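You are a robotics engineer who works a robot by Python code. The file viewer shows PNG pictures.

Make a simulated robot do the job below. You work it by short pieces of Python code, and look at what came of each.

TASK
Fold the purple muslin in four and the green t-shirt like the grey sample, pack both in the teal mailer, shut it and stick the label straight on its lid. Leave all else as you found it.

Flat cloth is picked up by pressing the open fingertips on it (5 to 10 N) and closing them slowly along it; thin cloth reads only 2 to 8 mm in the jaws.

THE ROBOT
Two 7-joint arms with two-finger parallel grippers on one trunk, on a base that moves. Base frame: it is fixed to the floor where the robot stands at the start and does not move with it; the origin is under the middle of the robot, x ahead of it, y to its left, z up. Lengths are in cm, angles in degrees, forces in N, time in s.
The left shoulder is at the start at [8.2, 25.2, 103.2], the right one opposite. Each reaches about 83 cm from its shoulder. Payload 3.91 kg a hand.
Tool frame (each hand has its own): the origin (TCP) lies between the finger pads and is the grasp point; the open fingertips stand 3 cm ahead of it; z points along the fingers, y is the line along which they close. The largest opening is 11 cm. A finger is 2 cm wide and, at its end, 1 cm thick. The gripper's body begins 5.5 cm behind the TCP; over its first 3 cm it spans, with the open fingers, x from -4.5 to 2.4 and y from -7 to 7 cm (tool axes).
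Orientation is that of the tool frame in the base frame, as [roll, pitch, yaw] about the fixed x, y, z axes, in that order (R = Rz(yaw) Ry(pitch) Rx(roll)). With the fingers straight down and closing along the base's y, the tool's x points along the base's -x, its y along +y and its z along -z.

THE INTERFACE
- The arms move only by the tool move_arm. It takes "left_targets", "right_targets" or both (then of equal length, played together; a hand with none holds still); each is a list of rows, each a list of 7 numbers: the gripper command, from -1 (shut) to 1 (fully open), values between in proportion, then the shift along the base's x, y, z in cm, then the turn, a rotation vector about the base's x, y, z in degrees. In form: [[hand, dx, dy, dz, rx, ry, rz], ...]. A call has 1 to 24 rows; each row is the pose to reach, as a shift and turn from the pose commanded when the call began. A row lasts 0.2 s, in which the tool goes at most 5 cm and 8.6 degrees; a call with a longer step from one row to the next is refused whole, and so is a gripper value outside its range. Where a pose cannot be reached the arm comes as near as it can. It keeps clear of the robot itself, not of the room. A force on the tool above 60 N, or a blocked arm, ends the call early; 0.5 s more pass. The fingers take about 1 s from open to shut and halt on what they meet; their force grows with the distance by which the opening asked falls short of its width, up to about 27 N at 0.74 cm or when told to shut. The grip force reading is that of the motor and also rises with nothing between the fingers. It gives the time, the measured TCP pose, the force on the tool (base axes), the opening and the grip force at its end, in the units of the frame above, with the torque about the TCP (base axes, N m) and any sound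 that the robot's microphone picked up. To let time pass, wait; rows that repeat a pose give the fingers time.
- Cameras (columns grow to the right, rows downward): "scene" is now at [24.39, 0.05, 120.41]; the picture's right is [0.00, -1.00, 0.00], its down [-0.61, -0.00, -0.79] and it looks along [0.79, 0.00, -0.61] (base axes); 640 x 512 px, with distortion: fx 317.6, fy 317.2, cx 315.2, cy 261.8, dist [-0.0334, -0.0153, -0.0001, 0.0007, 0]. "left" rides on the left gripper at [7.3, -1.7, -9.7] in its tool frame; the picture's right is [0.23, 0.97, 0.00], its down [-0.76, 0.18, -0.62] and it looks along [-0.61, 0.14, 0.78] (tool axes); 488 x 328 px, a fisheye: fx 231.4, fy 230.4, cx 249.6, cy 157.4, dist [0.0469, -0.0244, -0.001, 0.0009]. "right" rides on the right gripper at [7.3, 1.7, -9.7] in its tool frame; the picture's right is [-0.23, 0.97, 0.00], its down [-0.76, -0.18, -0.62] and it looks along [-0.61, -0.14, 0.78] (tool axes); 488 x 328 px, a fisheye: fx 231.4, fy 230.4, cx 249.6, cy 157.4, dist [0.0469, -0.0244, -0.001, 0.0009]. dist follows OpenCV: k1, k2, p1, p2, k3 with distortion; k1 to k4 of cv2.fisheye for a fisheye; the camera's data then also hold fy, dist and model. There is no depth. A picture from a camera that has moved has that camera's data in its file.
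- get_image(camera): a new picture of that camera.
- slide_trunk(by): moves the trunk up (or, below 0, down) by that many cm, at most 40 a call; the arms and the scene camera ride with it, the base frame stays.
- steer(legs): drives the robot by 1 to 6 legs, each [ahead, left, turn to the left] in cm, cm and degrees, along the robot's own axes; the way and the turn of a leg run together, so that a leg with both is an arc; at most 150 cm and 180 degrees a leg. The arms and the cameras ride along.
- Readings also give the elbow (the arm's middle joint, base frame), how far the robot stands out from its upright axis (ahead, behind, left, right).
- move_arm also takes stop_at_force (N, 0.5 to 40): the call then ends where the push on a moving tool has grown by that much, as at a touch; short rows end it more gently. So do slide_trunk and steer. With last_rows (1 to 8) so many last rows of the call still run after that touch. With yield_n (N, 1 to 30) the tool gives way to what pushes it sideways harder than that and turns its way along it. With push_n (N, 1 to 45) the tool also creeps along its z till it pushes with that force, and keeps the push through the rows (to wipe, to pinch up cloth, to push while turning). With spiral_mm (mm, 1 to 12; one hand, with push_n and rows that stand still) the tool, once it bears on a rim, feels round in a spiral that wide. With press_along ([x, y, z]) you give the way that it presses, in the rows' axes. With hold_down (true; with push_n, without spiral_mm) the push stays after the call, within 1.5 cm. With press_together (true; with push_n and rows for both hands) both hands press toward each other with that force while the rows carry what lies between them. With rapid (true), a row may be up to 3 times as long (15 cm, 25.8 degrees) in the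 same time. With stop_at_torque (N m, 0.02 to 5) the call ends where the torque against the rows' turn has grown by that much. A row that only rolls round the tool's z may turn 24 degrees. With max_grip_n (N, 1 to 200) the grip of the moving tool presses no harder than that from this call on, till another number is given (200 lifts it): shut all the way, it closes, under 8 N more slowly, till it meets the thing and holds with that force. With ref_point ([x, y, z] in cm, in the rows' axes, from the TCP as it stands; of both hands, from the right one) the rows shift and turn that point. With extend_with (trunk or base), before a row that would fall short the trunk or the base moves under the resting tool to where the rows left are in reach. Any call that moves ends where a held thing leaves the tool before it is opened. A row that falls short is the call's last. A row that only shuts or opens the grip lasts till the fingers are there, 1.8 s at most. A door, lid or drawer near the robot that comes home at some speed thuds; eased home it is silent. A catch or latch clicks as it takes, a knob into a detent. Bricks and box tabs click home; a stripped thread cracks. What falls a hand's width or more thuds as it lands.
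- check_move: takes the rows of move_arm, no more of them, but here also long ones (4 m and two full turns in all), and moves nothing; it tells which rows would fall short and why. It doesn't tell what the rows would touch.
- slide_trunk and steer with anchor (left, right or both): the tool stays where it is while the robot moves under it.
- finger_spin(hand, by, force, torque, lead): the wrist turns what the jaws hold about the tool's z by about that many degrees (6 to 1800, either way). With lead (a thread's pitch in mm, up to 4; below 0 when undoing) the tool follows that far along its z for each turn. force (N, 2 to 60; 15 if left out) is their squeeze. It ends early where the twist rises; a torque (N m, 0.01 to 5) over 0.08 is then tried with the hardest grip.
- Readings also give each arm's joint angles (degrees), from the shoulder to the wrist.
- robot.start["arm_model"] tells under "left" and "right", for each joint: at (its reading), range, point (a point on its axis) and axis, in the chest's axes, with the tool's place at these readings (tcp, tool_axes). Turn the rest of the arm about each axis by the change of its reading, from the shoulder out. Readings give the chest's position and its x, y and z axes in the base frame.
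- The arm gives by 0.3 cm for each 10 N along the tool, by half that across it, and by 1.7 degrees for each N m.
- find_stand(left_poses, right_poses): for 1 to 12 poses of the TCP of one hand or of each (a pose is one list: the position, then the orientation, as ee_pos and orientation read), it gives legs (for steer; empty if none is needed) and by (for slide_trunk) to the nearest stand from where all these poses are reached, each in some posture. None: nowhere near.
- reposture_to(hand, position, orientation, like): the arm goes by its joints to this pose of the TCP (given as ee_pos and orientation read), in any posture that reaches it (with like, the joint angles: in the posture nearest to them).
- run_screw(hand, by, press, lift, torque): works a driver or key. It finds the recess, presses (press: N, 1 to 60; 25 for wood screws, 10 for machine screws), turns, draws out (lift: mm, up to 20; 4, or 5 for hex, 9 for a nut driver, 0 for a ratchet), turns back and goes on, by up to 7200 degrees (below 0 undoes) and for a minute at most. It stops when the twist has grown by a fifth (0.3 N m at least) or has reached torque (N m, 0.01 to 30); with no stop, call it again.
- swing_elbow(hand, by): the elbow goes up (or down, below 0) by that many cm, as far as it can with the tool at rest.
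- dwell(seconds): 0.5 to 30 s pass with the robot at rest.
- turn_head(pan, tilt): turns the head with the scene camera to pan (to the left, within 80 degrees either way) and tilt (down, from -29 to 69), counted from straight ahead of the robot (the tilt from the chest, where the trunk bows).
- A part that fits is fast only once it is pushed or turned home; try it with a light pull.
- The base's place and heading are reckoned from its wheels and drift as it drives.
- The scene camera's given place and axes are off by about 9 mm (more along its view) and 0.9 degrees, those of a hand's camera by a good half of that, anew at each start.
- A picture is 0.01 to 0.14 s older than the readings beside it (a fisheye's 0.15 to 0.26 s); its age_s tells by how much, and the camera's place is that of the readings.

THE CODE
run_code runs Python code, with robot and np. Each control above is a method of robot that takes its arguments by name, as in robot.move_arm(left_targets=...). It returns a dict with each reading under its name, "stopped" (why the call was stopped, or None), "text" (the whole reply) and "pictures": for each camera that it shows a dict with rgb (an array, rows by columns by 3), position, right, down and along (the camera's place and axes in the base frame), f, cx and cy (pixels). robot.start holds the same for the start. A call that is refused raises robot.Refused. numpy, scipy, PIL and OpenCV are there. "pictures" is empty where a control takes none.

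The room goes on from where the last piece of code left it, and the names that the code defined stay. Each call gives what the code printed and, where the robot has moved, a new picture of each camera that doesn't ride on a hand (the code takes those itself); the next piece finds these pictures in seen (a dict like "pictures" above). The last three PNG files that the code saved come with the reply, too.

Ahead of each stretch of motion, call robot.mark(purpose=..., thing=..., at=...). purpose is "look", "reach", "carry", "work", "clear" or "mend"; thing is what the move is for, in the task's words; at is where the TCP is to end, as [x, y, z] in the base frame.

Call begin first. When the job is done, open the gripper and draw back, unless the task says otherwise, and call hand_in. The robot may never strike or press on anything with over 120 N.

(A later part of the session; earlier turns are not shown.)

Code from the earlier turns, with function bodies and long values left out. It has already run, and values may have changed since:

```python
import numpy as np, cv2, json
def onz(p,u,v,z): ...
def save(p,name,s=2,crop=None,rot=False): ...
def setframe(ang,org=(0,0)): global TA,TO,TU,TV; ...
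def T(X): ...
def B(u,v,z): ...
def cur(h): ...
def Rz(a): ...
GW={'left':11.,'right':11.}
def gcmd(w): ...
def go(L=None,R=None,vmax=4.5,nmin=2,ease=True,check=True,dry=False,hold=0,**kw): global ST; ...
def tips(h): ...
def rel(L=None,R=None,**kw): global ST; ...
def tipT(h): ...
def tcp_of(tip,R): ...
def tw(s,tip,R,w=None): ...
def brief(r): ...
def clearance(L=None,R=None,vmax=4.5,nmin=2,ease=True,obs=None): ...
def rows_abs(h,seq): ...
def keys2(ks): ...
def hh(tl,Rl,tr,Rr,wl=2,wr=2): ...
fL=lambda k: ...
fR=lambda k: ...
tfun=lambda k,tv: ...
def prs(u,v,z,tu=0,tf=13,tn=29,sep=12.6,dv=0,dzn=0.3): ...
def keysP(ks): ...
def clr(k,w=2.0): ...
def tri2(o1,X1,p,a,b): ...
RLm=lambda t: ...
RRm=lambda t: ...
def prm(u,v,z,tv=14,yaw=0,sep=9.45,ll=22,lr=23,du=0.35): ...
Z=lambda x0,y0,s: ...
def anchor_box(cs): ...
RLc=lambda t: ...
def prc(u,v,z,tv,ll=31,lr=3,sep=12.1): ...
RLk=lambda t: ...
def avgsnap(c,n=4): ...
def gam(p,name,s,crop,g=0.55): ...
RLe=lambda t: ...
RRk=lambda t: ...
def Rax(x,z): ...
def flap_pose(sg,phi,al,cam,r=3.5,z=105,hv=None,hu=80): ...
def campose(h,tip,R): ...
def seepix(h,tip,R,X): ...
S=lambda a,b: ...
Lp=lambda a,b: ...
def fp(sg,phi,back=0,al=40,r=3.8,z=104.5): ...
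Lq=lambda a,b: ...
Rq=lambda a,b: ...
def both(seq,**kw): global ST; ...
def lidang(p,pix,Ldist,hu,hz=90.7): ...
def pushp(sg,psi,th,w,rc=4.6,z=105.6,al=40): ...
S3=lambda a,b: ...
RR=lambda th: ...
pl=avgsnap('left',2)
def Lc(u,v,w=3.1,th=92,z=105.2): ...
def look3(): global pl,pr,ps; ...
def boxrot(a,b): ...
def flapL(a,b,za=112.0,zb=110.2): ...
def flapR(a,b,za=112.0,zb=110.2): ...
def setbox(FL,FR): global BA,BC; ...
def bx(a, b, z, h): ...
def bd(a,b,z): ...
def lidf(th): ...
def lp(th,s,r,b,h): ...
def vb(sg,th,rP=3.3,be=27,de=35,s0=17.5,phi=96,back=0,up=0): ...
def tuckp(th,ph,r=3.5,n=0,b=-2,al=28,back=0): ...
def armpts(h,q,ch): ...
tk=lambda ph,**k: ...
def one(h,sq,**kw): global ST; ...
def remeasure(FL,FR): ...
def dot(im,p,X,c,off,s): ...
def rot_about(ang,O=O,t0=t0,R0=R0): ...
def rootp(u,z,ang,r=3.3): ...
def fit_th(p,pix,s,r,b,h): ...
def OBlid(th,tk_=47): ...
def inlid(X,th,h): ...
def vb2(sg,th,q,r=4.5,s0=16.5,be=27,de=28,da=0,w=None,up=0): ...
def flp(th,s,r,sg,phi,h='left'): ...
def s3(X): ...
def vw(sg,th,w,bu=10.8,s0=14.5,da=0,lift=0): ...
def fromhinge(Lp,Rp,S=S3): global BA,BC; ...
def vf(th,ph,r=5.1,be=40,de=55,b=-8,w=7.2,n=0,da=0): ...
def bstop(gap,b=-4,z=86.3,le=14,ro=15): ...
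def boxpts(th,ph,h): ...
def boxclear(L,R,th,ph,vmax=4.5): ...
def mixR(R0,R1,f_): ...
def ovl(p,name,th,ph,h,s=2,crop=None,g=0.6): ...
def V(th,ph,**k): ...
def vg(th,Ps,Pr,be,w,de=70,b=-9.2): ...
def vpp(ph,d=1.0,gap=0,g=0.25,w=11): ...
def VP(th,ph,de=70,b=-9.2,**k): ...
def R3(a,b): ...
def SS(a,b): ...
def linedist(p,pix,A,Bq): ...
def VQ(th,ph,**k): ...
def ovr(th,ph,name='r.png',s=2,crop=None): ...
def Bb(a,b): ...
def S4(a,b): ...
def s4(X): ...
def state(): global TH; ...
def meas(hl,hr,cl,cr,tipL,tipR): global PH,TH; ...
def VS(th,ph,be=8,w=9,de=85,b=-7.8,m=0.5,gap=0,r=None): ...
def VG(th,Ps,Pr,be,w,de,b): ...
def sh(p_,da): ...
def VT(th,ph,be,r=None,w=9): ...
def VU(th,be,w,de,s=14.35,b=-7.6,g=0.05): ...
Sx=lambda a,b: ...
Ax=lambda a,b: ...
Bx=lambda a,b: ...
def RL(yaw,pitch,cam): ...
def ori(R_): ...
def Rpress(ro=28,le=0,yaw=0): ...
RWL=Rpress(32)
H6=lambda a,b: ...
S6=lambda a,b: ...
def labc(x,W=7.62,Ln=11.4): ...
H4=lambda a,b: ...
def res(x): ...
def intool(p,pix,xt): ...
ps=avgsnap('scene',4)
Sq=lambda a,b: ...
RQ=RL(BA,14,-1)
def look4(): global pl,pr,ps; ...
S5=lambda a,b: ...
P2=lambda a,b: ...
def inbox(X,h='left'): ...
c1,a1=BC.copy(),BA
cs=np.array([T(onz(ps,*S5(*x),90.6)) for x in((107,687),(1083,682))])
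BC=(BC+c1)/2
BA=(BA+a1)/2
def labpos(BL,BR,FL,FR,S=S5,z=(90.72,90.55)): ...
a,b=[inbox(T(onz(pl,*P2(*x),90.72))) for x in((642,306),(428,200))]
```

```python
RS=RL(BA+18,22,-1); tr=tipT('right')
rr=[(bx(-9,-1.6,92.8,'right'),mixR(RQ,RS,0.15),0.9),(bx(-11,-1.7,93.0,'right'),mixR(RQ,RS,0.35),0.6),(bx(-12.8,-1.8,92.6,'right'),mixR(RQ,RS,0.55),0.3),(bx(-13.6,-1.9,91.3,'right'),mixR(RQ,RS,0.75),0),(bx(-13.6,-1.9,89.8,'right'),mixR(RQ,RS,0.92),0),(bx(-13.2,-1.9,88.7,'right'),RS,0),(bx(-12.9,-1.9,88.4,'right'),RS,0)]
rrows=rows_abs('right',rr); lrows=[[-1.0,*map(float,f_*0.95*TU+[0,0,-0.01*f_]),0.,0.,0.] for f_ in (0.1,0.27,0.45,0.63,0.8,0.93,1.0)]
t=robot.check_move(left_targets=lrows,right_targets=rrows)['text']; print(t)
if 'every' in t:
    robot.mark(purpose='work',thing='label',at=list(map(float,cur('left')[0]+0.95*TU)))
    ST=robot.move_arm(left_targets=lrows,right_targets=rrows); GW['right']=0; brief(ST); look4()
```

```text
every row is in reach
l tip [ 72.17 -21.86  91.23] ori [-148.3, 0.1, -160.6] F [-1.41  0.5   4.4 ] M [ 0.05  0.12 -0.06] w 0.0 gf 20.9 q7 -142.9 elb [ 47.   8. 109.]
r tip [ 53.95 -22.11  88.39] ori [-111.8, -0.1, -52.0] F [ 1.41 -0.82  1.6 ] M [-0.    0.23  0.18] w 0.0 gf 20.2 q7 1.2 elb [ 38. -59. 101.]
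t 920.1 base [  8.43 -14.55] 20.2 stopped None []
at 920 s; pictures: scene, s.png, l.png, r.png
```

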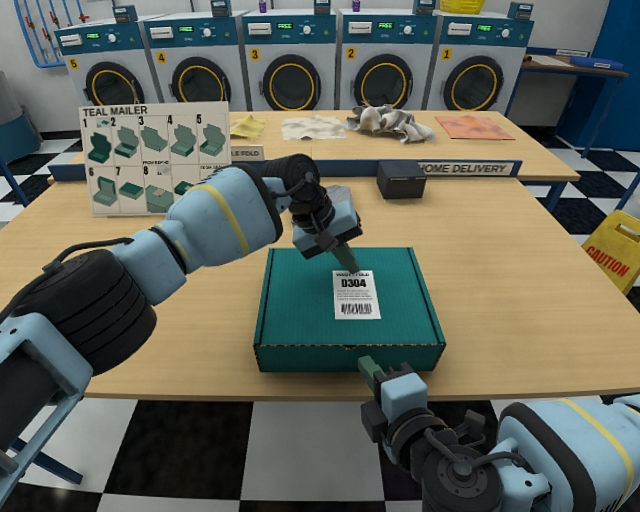

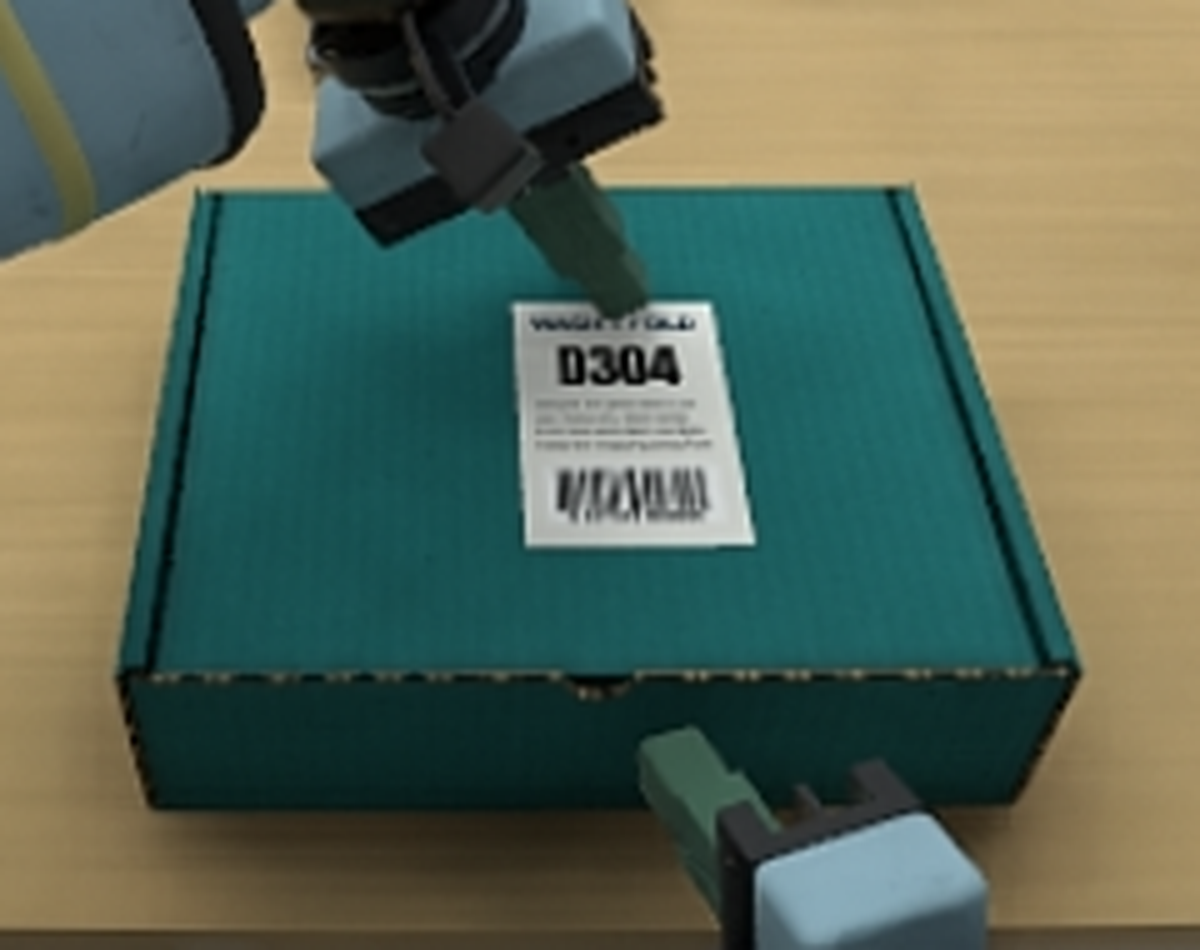

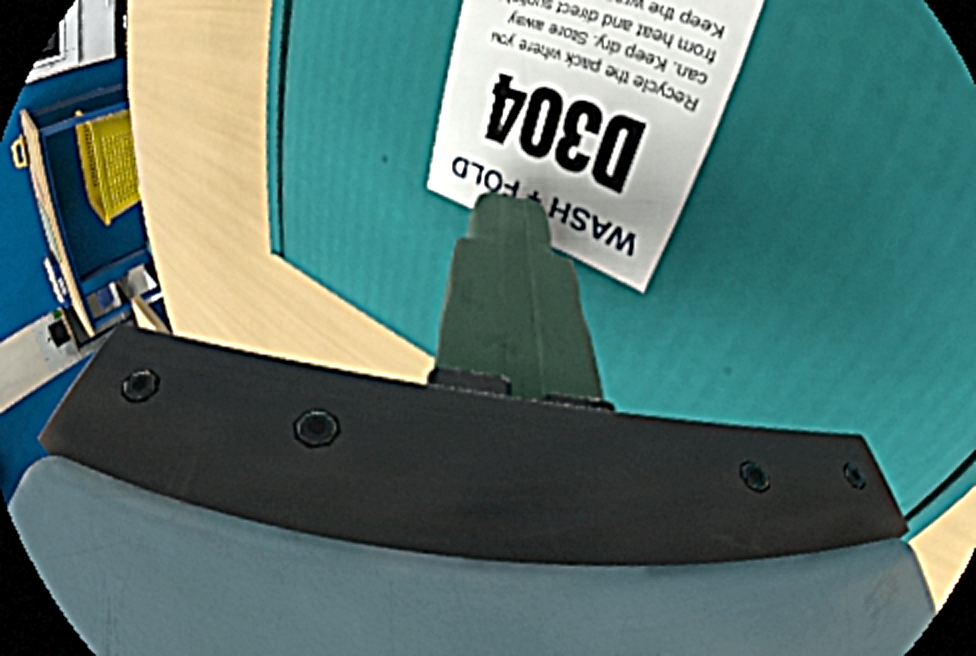

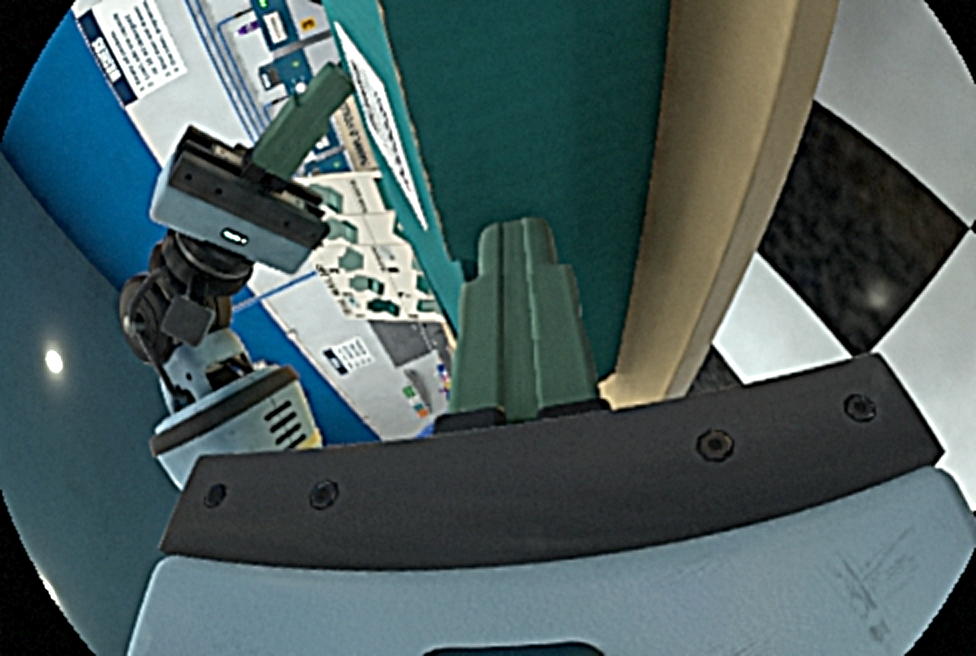

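```python
fromhinge((197,187),(914,183),S5); c1,a1=BC.copy(),BA
cs=np.array([T(onz(ps,*S5(*x),90.6)) for x in((115,677),(1083,671))]); setbox(cs[0],cs[1]); BC=(BC+c1)/2; BA=(BA+a1)/2
labpos((512,304),(711,302),(526,547),(756,545)); print(inbox(tipT('left')),[inbox(T(x),'right') for x in tips('right')])
robot.mark(purpose='reach',thing='teal mailer',at=list(map(float,cur('right')[0]+1.1*TU)))
rel(R=[(0,0.55,0,0),(0,0.95,0,0),(0,1.05,0,0)])
d=bd(-1,0,0); steps=[0,0,0.3,0.9,1.7,2.6,3.5,4.4,5.3,6.2,7.1,8.0,8.9,9.6,10.1,10.3]
rows=[[-1.0,*map(float,s_*(d[0]*TU+d[1]*TV)),0.,0.,0.] for s_ in steps]
robot.mark(purpose='work',thing='label',at=list(map(float,cur('left')[0]-10.3*TU)))
ST=robot.move_arm(left_targets=rows,push_n=9,press_along=[0,0,-1]); brief(ST); look4()
```

```text
[[ 78.68  -4.67  90.7 ]
 [ 78.97 -34.32  90.7 ]] width 29.66
box centre [ 67.37 -19.61] rot 0.5
box centre [ 67.17 -19.57] rot 0.5
[array([ 4.46,  2.07, 90.72]), array([ 4.51, -5.5 , 90.72]), array([-6.87,  2.05, 90.55]), array([-6.85, -5.51, 90.55])]
centre [-1.19 -1.72 90.64] yaw by long edges 0.1 by short 0.3 size 11.35 7.57
[ 4.88 -2.32 91.23] [array([-13.03,  -2.65,  88.39]), array([-13.64,  -0.75,  88.38]), array([-13.03,  -2.65,  88.39]), array([-13.64,  -0.75,  88.38])]
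l tip [ 72.19 -21.86  91.23] ori [-148.3, 0.2, -160.6] F [ 0.08 -0.67  1.7 ] M [ 0.1   0.03 -0.02] w 0.0 gf 20.7 q7 -142.9 elb [ 47.   8. 109.]
r tip [ 54.96 -22.15  88.36] ori [-111.9, -0.1, -51.9] F [ 0.7  -1.31  1.1 ] M [0.01 0.29 0.21] w 0.0 gf 19.7 q7 1.2 elb [ 38. -59. 101.]
t 920.9 base [  8.43 -14.55] 20.2 stopped None []
l tip [ 62.4  -21.93  91.06] ori [-148.0, 1.0, -160.2] F [8.45 0.17 8.3 ] M [ 0.05 -0.18  0.01] w 0.0 gf 20.8 q7 -117.8 elb [ 46.  16. 107.]
r tip [ 54.92 -22.18  88.36] ori [-111.9, -0.1, -52.0] F [-2.96 -2.34  1.3 ] M [0.02 0.23 0.19] w 0.0 gf 20.3 q7 1.2 elb [ 38. -59. 101.]
t 924.6 base [  8.43 -14.55] 20.2 stopped None []
at 925 s; pictures: scene, s.png, l.png, r.png
```

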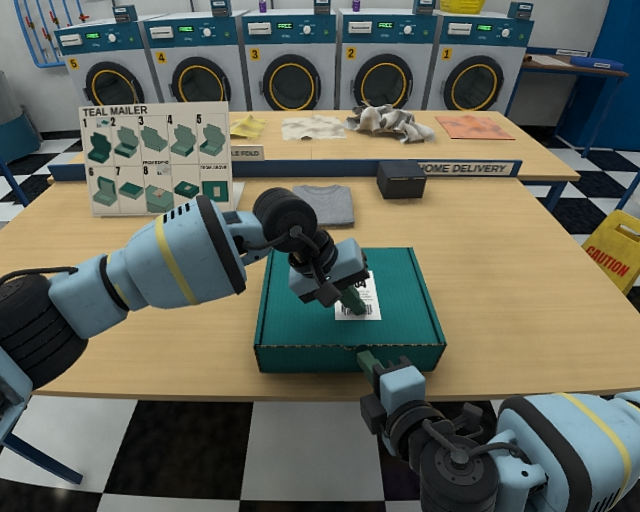

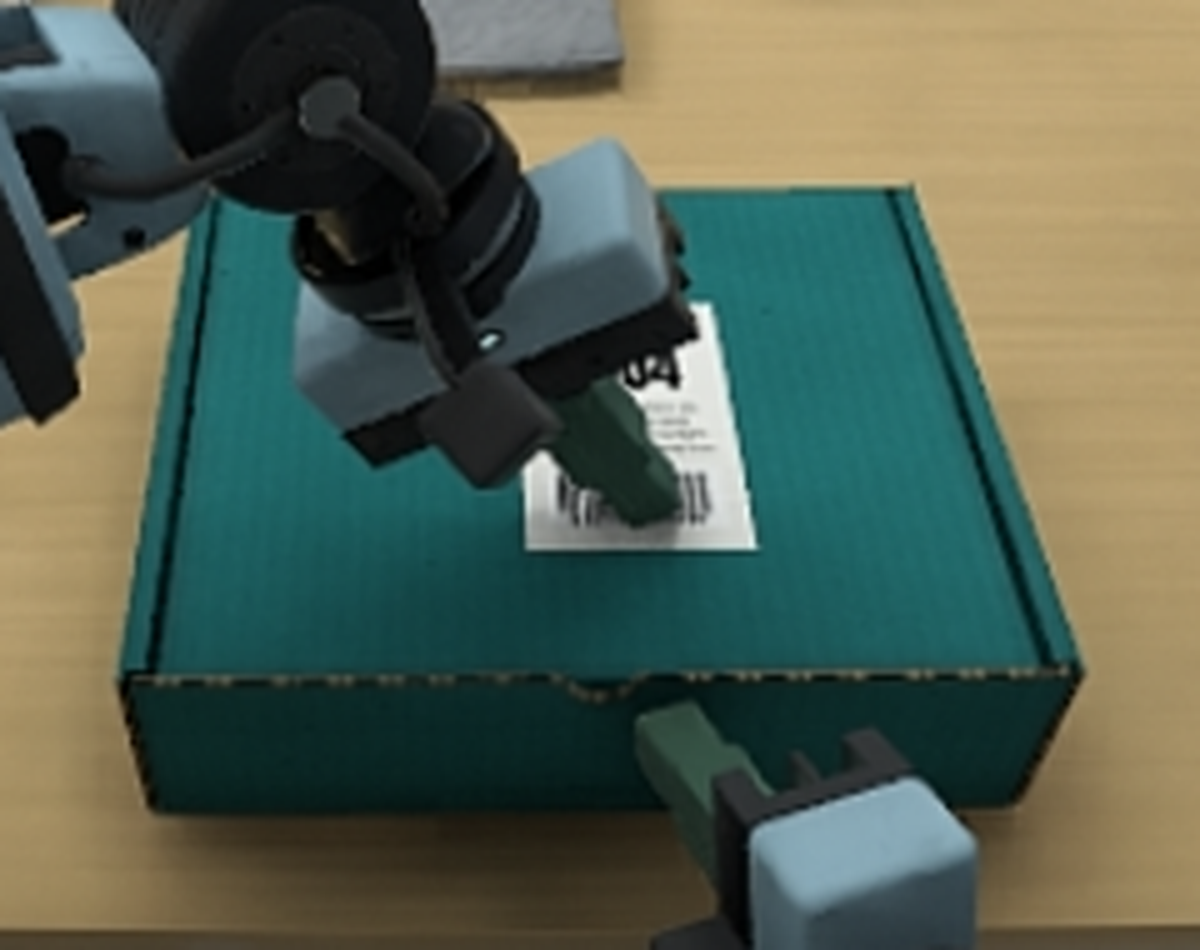

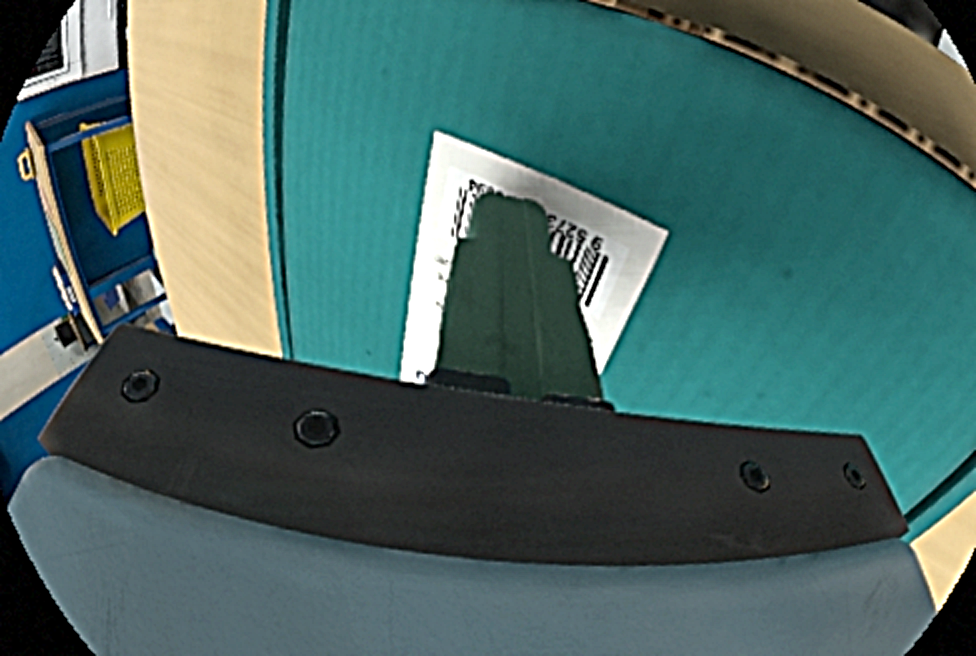

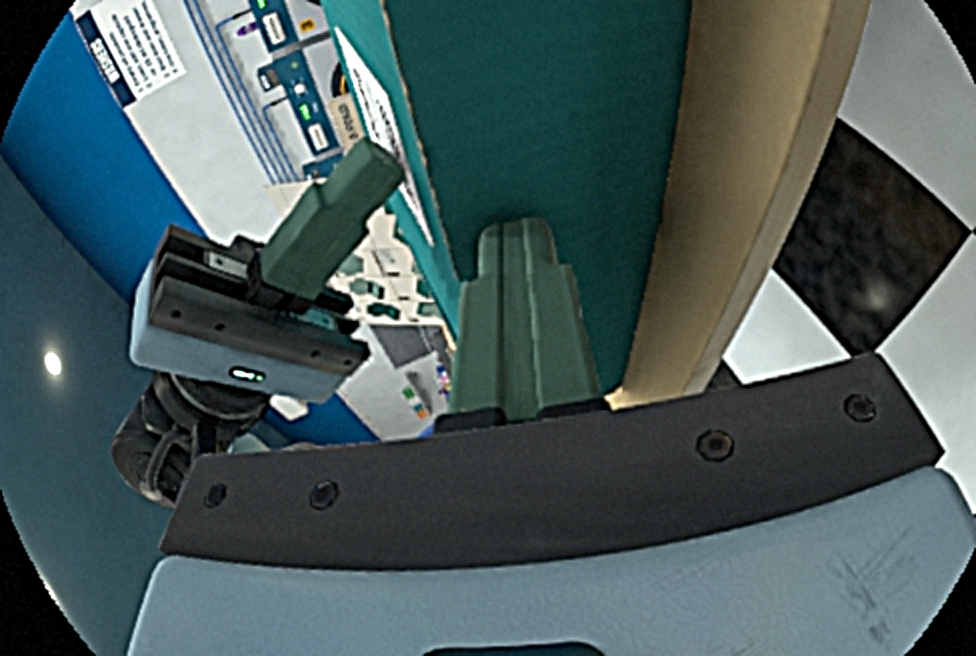

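```python
RU=Rz(BA)@Rpress(0); Rl=cur('left')[1]; tl=tipT('left')
L=[tw(0.18,tl+[0.3,0,1.2],Rl,0.5),tw(0.65,bx(1,-1.9,92.6,'left'),mixR(Rl,RU,0.75),3.6),tw(0.88,bx(3.5,-1.8,91.8,'left'),RU,3.6),tw(1,bx(3.6,-1.8,91.0,'left'),RU,3.6)]
clearance(L,None,obs={})
robot.mark(purpose='reach',thing='label',at=list(map(float,B(*tcp_of(bx(3.6,-1.8,91.0,'left'),RU)))))
if go(L,None,vmax=3):
    steps=[0,0,0,0.3,0.9,1.7,2.6,3.5,4.4,5.3,6.2,7.1,8.0,8.9,9.6,10.1,10.3]
    rows=[[gcmd(3.6),*map(float,s_*(d[0]*TU+d[1]*TV)),0.,0.,0.] for s_ in steps]
    robot.mark(purpose='work',thing='label',at=list(map(float,cur('left')[0]-10.3*TU)))
    ST=robot.move_arm(left_targets=rows,push_n=10,press_along=[0,0,-1]); brief(ST)
look4()
```

```text
n 10 hand-hand [ 7.  7.  7.  9. 10. 11. 12. 13. 13. 12.] {}
CHECK n= 10 left hand would fall short: row 8, 9, 10 (row 8: the arm is stretched; short by 1.0 cm and 3.0 degrees; no clear posture reaches the last pose from here; it does with the base 10.0 cm ahead and 0.0 to the left; it does with the tool turned by [10.0, -28.0, 0.0] degrees about the base axes; with extend_with the robot looks for a place from which the rows are in reach)
at 925 s; pictures: scene, s.png, l.png, r.png
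```

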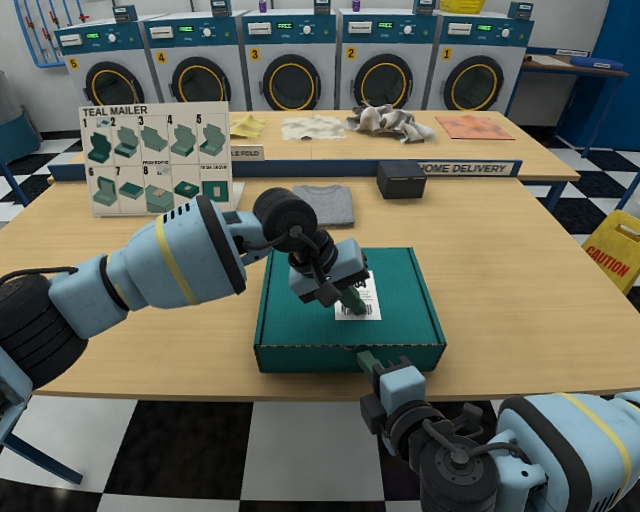

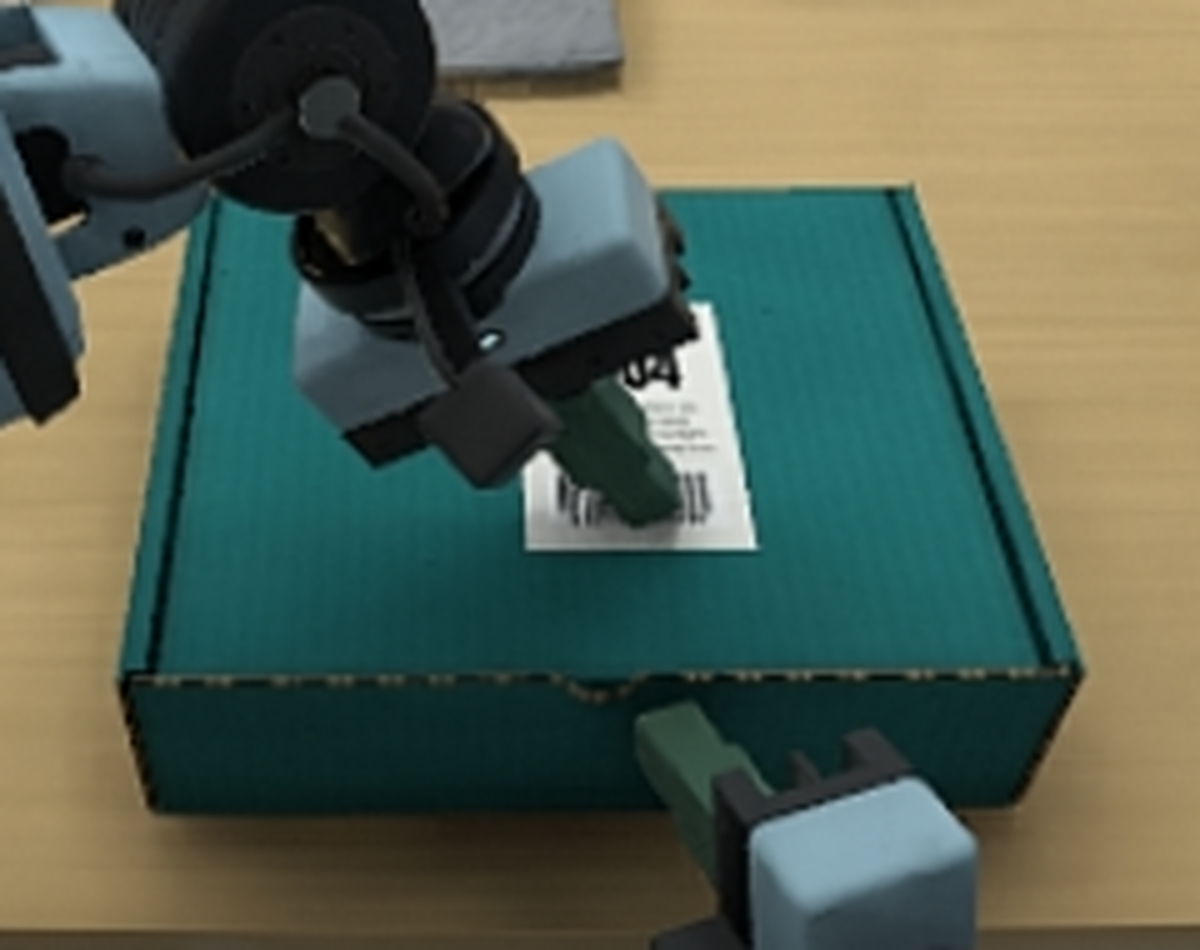

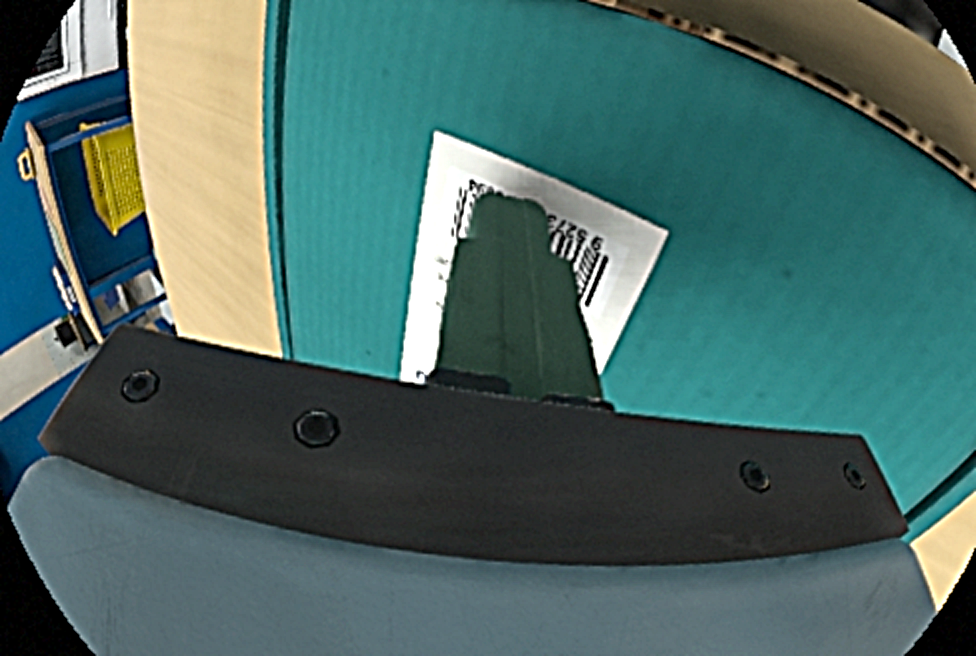

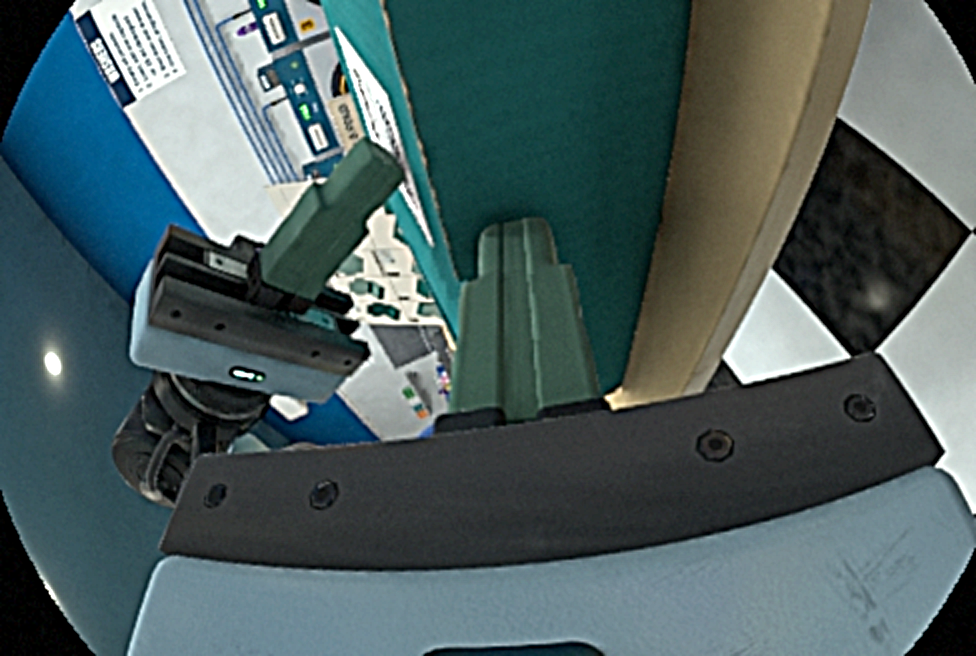

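```python
RU=Rz(BA)@Rpress(0,le=-14)
L=[tw(0.18,tl+[0.3,0,1.2],Rl,0.5),tw(0.65,bx(1.6,-1.9,92.7,'left'),mixR(Rl,RU,0.75),3.6),tw(0.88,bx(4.6,-1.8,92.0,'left'),RU,3.6),tw(1,bx(4.8,-1.8,91.2,'left'),RU,3.6)]
clearance(L,None,obs={}); print('end clearance',hh(bx(-5.5,-1.8,90.8,'left'),RU,tipT('right'),cur('right')[1],3.6,0))
if hh(bx(-5.5,-1.8,90.8,'left'),RU,tipT('right'),cur('right')[1],3.6,0)>1.2:
  robot.mark(purpose='reach',thing='label',at=list(map(float,B(*tcp_of(bx(4.8,-1.8,91.2,'left'),RU)))))
  if go(L,None,vmax=3):
    steps=[0,0,0,0.3,0.9,1.7,2.6,3.5,4.4,5.3,6.2,7.1,8.0,8.9,9.7,10.3,10.6]
    rows=[[gcmd(3.6),*map(float,s_*(d[0]*TU+d[1]*TV)),0.,0.,0.] for s_ in steps]
    robot.mark(purpose='work',thing='label',at=list(map(float,cur('left')[0]-10.6*TU)))
    ST=robot.move_arm(left_targets=rows,push_n=10,press_along=[0,0,-1]); brief(ST); look4()
```

```text
n 10 hand-hand [ 7.  7.  7.  8.  9.  9. 10. 10. 10. 10.] {}
end clearance 1.7
rows 10
l tip [ 71.65 -21.41  90.91] ori [179.6, 13.2, -159.4] F [ 1.51 -0.22  2.6 ] M [0.05 0.02 0.04] w 3.55 gf 0.0 q7 -123.5 elb [ 46.   2. 113.]
r tip [ 55.04 -22.17  88.38] ori [-111.8, -0.1, -52.0] F [ 1.44 -0.73  1.7 ] M [-0.02  0.24  0.16] w 0.0 gf 19.9 q7 1.2 elb [ 38. -59. 101.]
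t 926.9 base [  8.43 -14.55] 20.2 stopped None []
l tip [ 61.32 -21.53  90.7 ] ori [-179.8, 14.0, -159.1] F [ 6.41 -0.48  9.6 ] M [-0.08 -0.11  0.14] w 3.55 gf 0.0 q7 -98.5 elb [ 48.   8. 113.]
r tip [ 54.9  -22.15  88.37] ori [-111.9, -0.1, -52.0] F [-2.99 -0.95  1.2 ] M [-0.    0.29  0.21] w 0.0 gf 19.6 q7 1.2 elb [ 38. -59. 101.]
t 930.7 base [  8.43 -14.55] 20.2 stopped None []
at 931 s; pictures: scene, s.png, l.png, r.png
```

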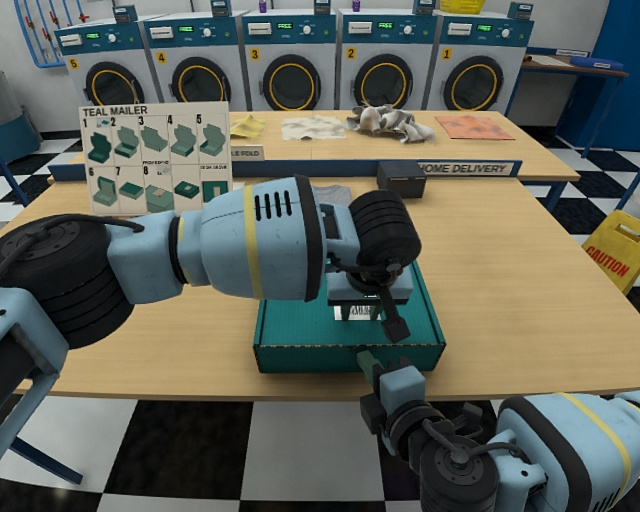

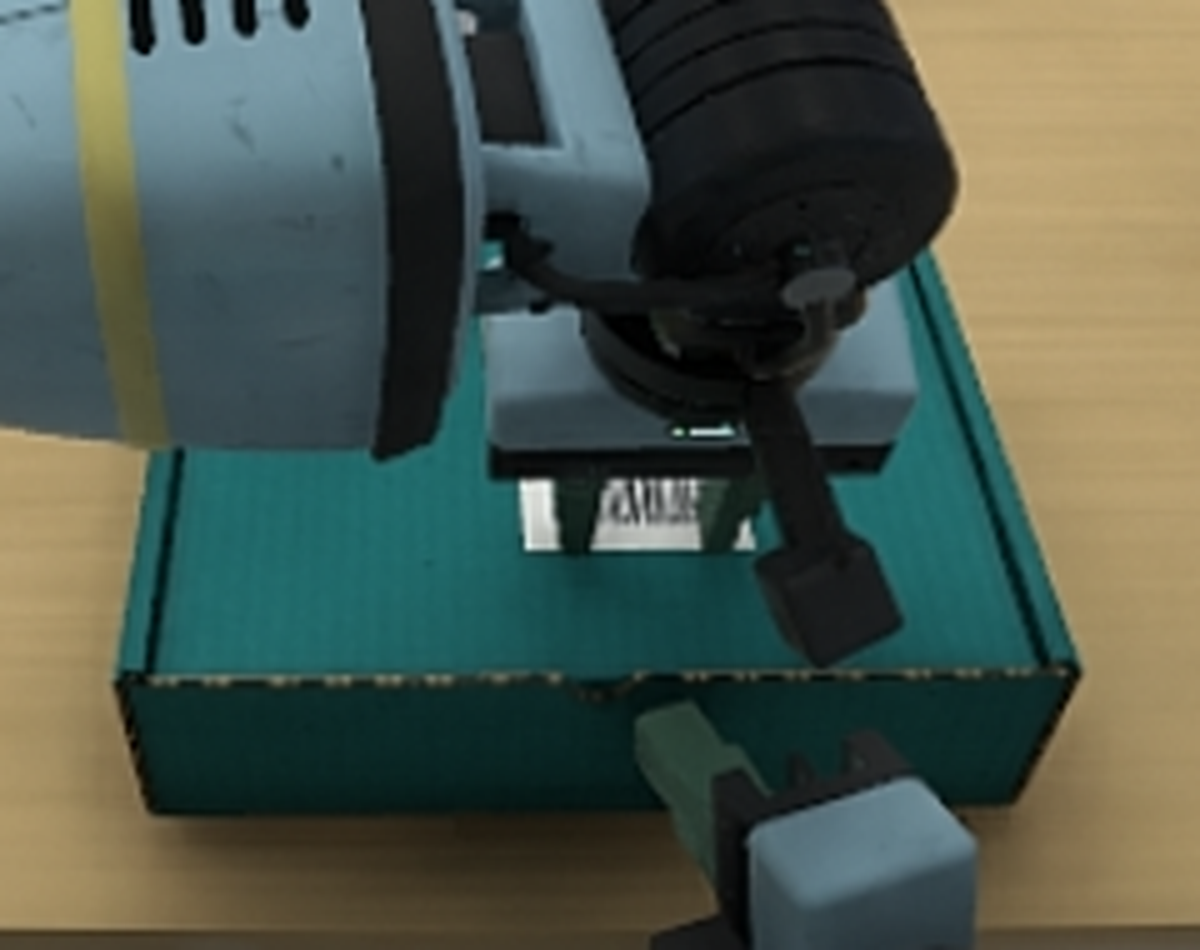

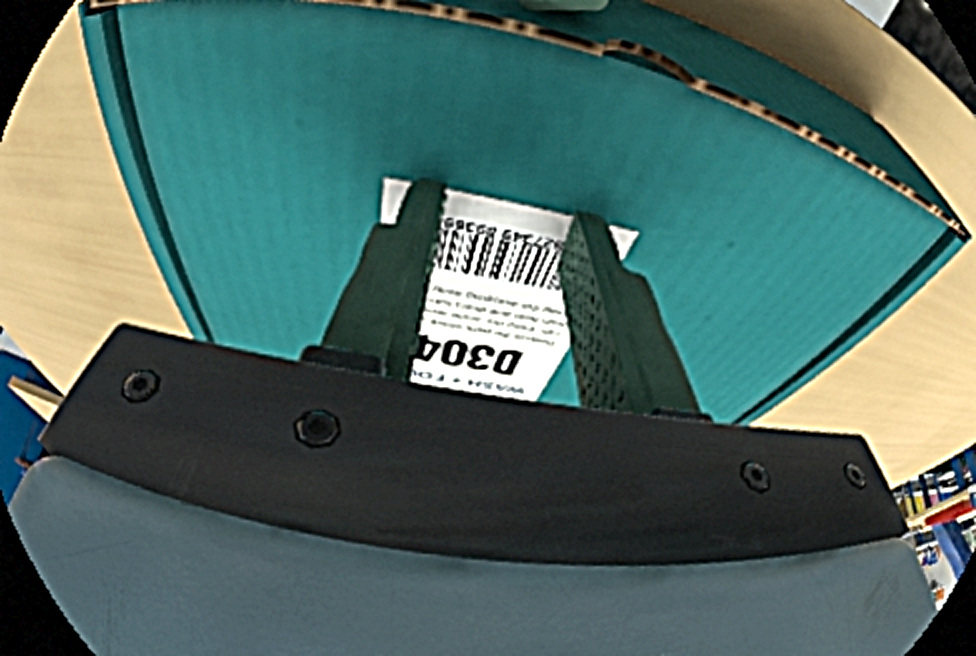

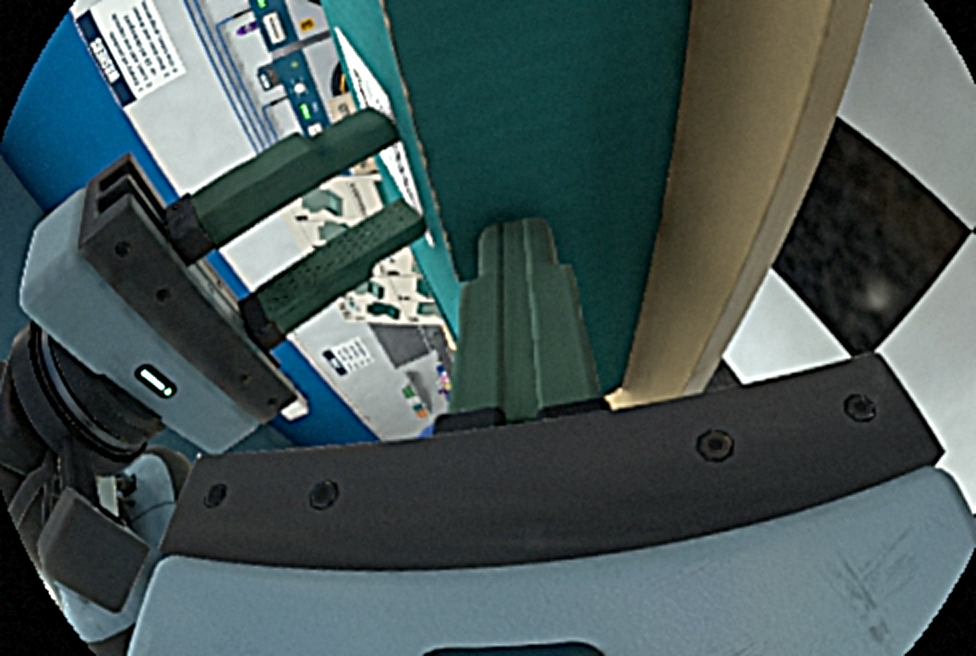

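```python
tl,Rl=tipT('left'),cur('left')[1]; tr,Rr_=tipT('right'),cur('right')[1]
L=[tw(0.16,tl+[0.2,0.3,3],Rl,4),tw(0.45,tl+[0,9,11],Rl,8),tw(1,np.array([57,10,106]),Rpress(12,le=-14),11)]
R=[tw(0.18,tr+[-1.6,-1.2,0.6],Rr_,0),tw(0.5,np.array([52,-33,95]),Rr_,4),tw(1,np.array([54,-46,104]),RL(20,28,-1),11)]
boxclear(L,R,90,90); clearance(L,R,obs={'table':((51.5,-100,70),(125,60,82))})
robot.mark(purpose='clear',thing='teal mailer',at=list(map(float,B(57,10,109))))
go(L,R,vmax=3.5); ps=avgsnap('scene',5); save(ps,'s.png',5,(230,210,470,400)); save(ps,'a.png',2,(0,0,640,512)); pl=avgsnap('left',3); gam(pl,'l.png',2,(0,0,488,328),g=0.8)
```

```text
left 15 [ 0.5  1.2  2.1  3.5  5.9  8.7 10.9 12.  13.5 14.6 15.4 16.2 17.1 18.  18.7] table 9.1
right 15 [ 0.7  1.1  1.5  1.9  2.3  3.6  4.4  5.3  6.6  8.3 10.  11.4 12.7 13.6 14.5] table 3.3
n 15 hand-hand [ 2.  3.  4.  5.  7. 11. 16. 21. 26. 31. 35. 39. 43. 45. 48.] {('table', 'r'): (5.5, 0)}
CHECK n= 20 right hand would fall short: row 8, 9, 10, 11, 12, 13, 14, 15, 16, 17, 18, 19, 20 (row 8: joint 4 at its end (1 is at the shoulder); short by 1.8 cm and 0.0 degrees; the last pose is in reach with the trunk moved by 5.0 cm; with extend_with the robot looks for a place from which the rows are in reach)
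at 931 s; pictures: scene, s.png, a.png, l.png
```

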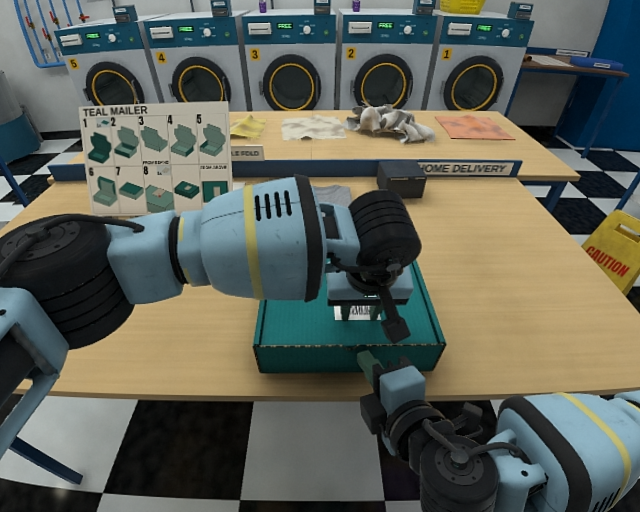

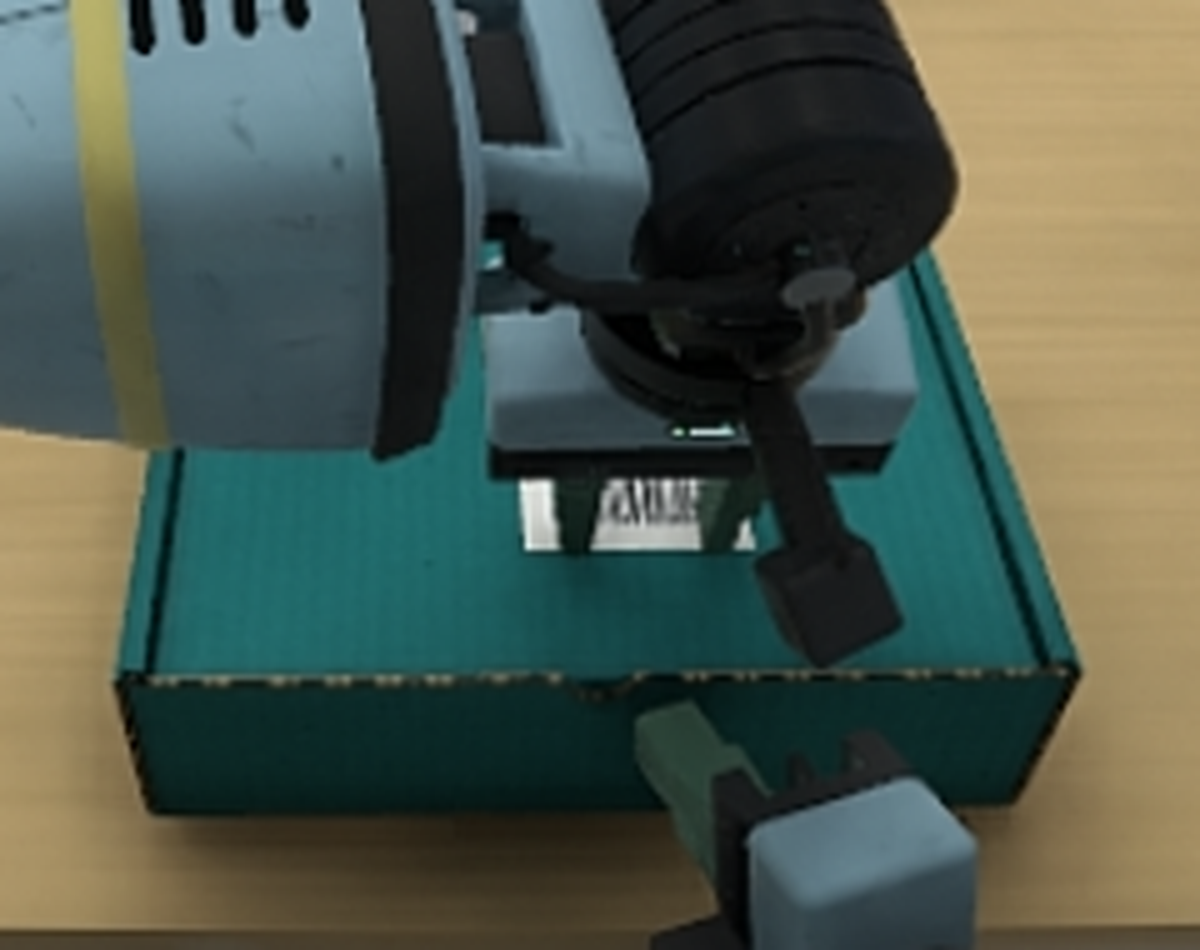

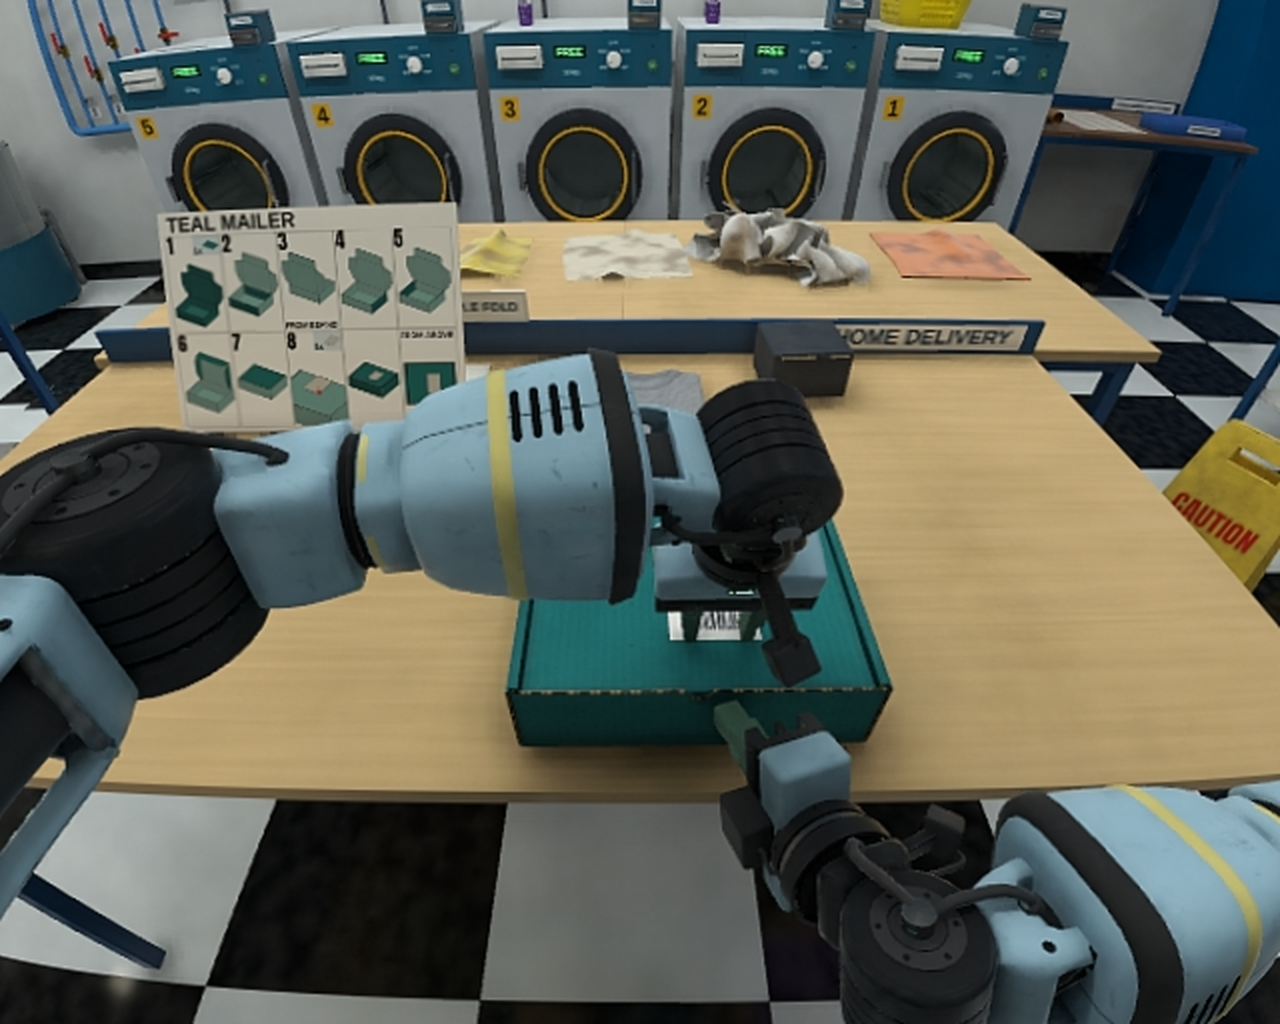

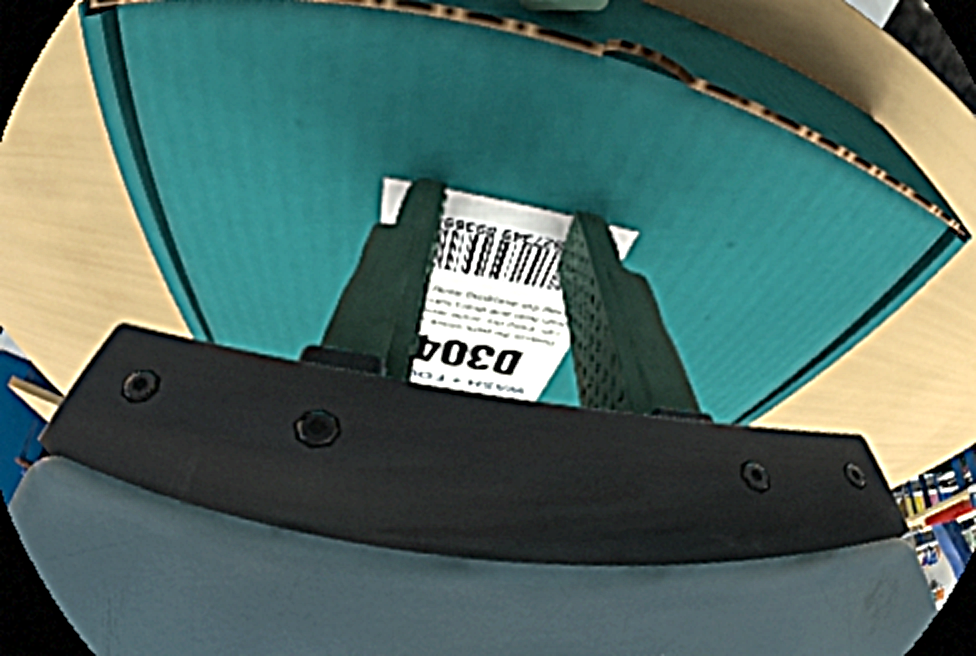

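```python
R=[tw(0.16,tr+[-1.2,-1.0,0.1],RL(22,27,-1),0),tw(0.52,np.array([53,-32,91]),RL(36,44,-1),4),tw(1,np.array([52,-47,98]),RL(42,56,-1),11)]
boxclear(L,R,90,90); clearance(L,R,obs={'table':((51.5,-100,70),(125,60,82))})
if go(L,R,vmax=3.5):
    ps=avgsnap('scene',5); save(ps,'s.png',5,(230,210,470,400)); pl=avgsnap('left',3); gam(pl,'l.png',2,(0,0,488,328),g=0.8); pr=avgsnap('right',3); gam(pr,'r.png',2,(0,0,488,328),g=0.8)
```

```text
left 15 [ 0.5  1.2  2.1  3.5  5.9  8.7 10.9 12.  13.5 14.6 15.4 16.2 17.1 18.  18.7] table 9.1
right 15 [ 0.7  1.   1.3  1.3  1.2  1.1  1.7  2.8  4.2  5.8  7.7  9.5 11.  12.3 13.4] table 3.5
n 15 hand-hand [ 2.  2.  3.  4.  6. 10. 15. 19. 24. 29. 34. 38. 42. 44. 47.] {('table', 'r'): (5.4, 0)}
rows 20
l tip [ 56.75   9.98 105.43] ori [-168.3, 12.8, -158.0] F [ 0.3  -0.64 -0.3 ] M [0.08 0.02 0.  ] w 10.88 gf 0.1 q7 -121.4 elb [ 34.  37. 116.]
r tip [ 52.17 -47.07  98.05] ori [-145.9, 0.1, -28.5] F [ 0.69 -0.46  0.5 ] M [0.04 0.08 0.07] w 10.99 gf 0.0 q7 -91.3 elb [ 18. -73. 115.]
t 935.2 base [  8.42 -14.55] 20.2 stopped None []
at 935 s; pictures: scene, s.png, l.png, r.png
```

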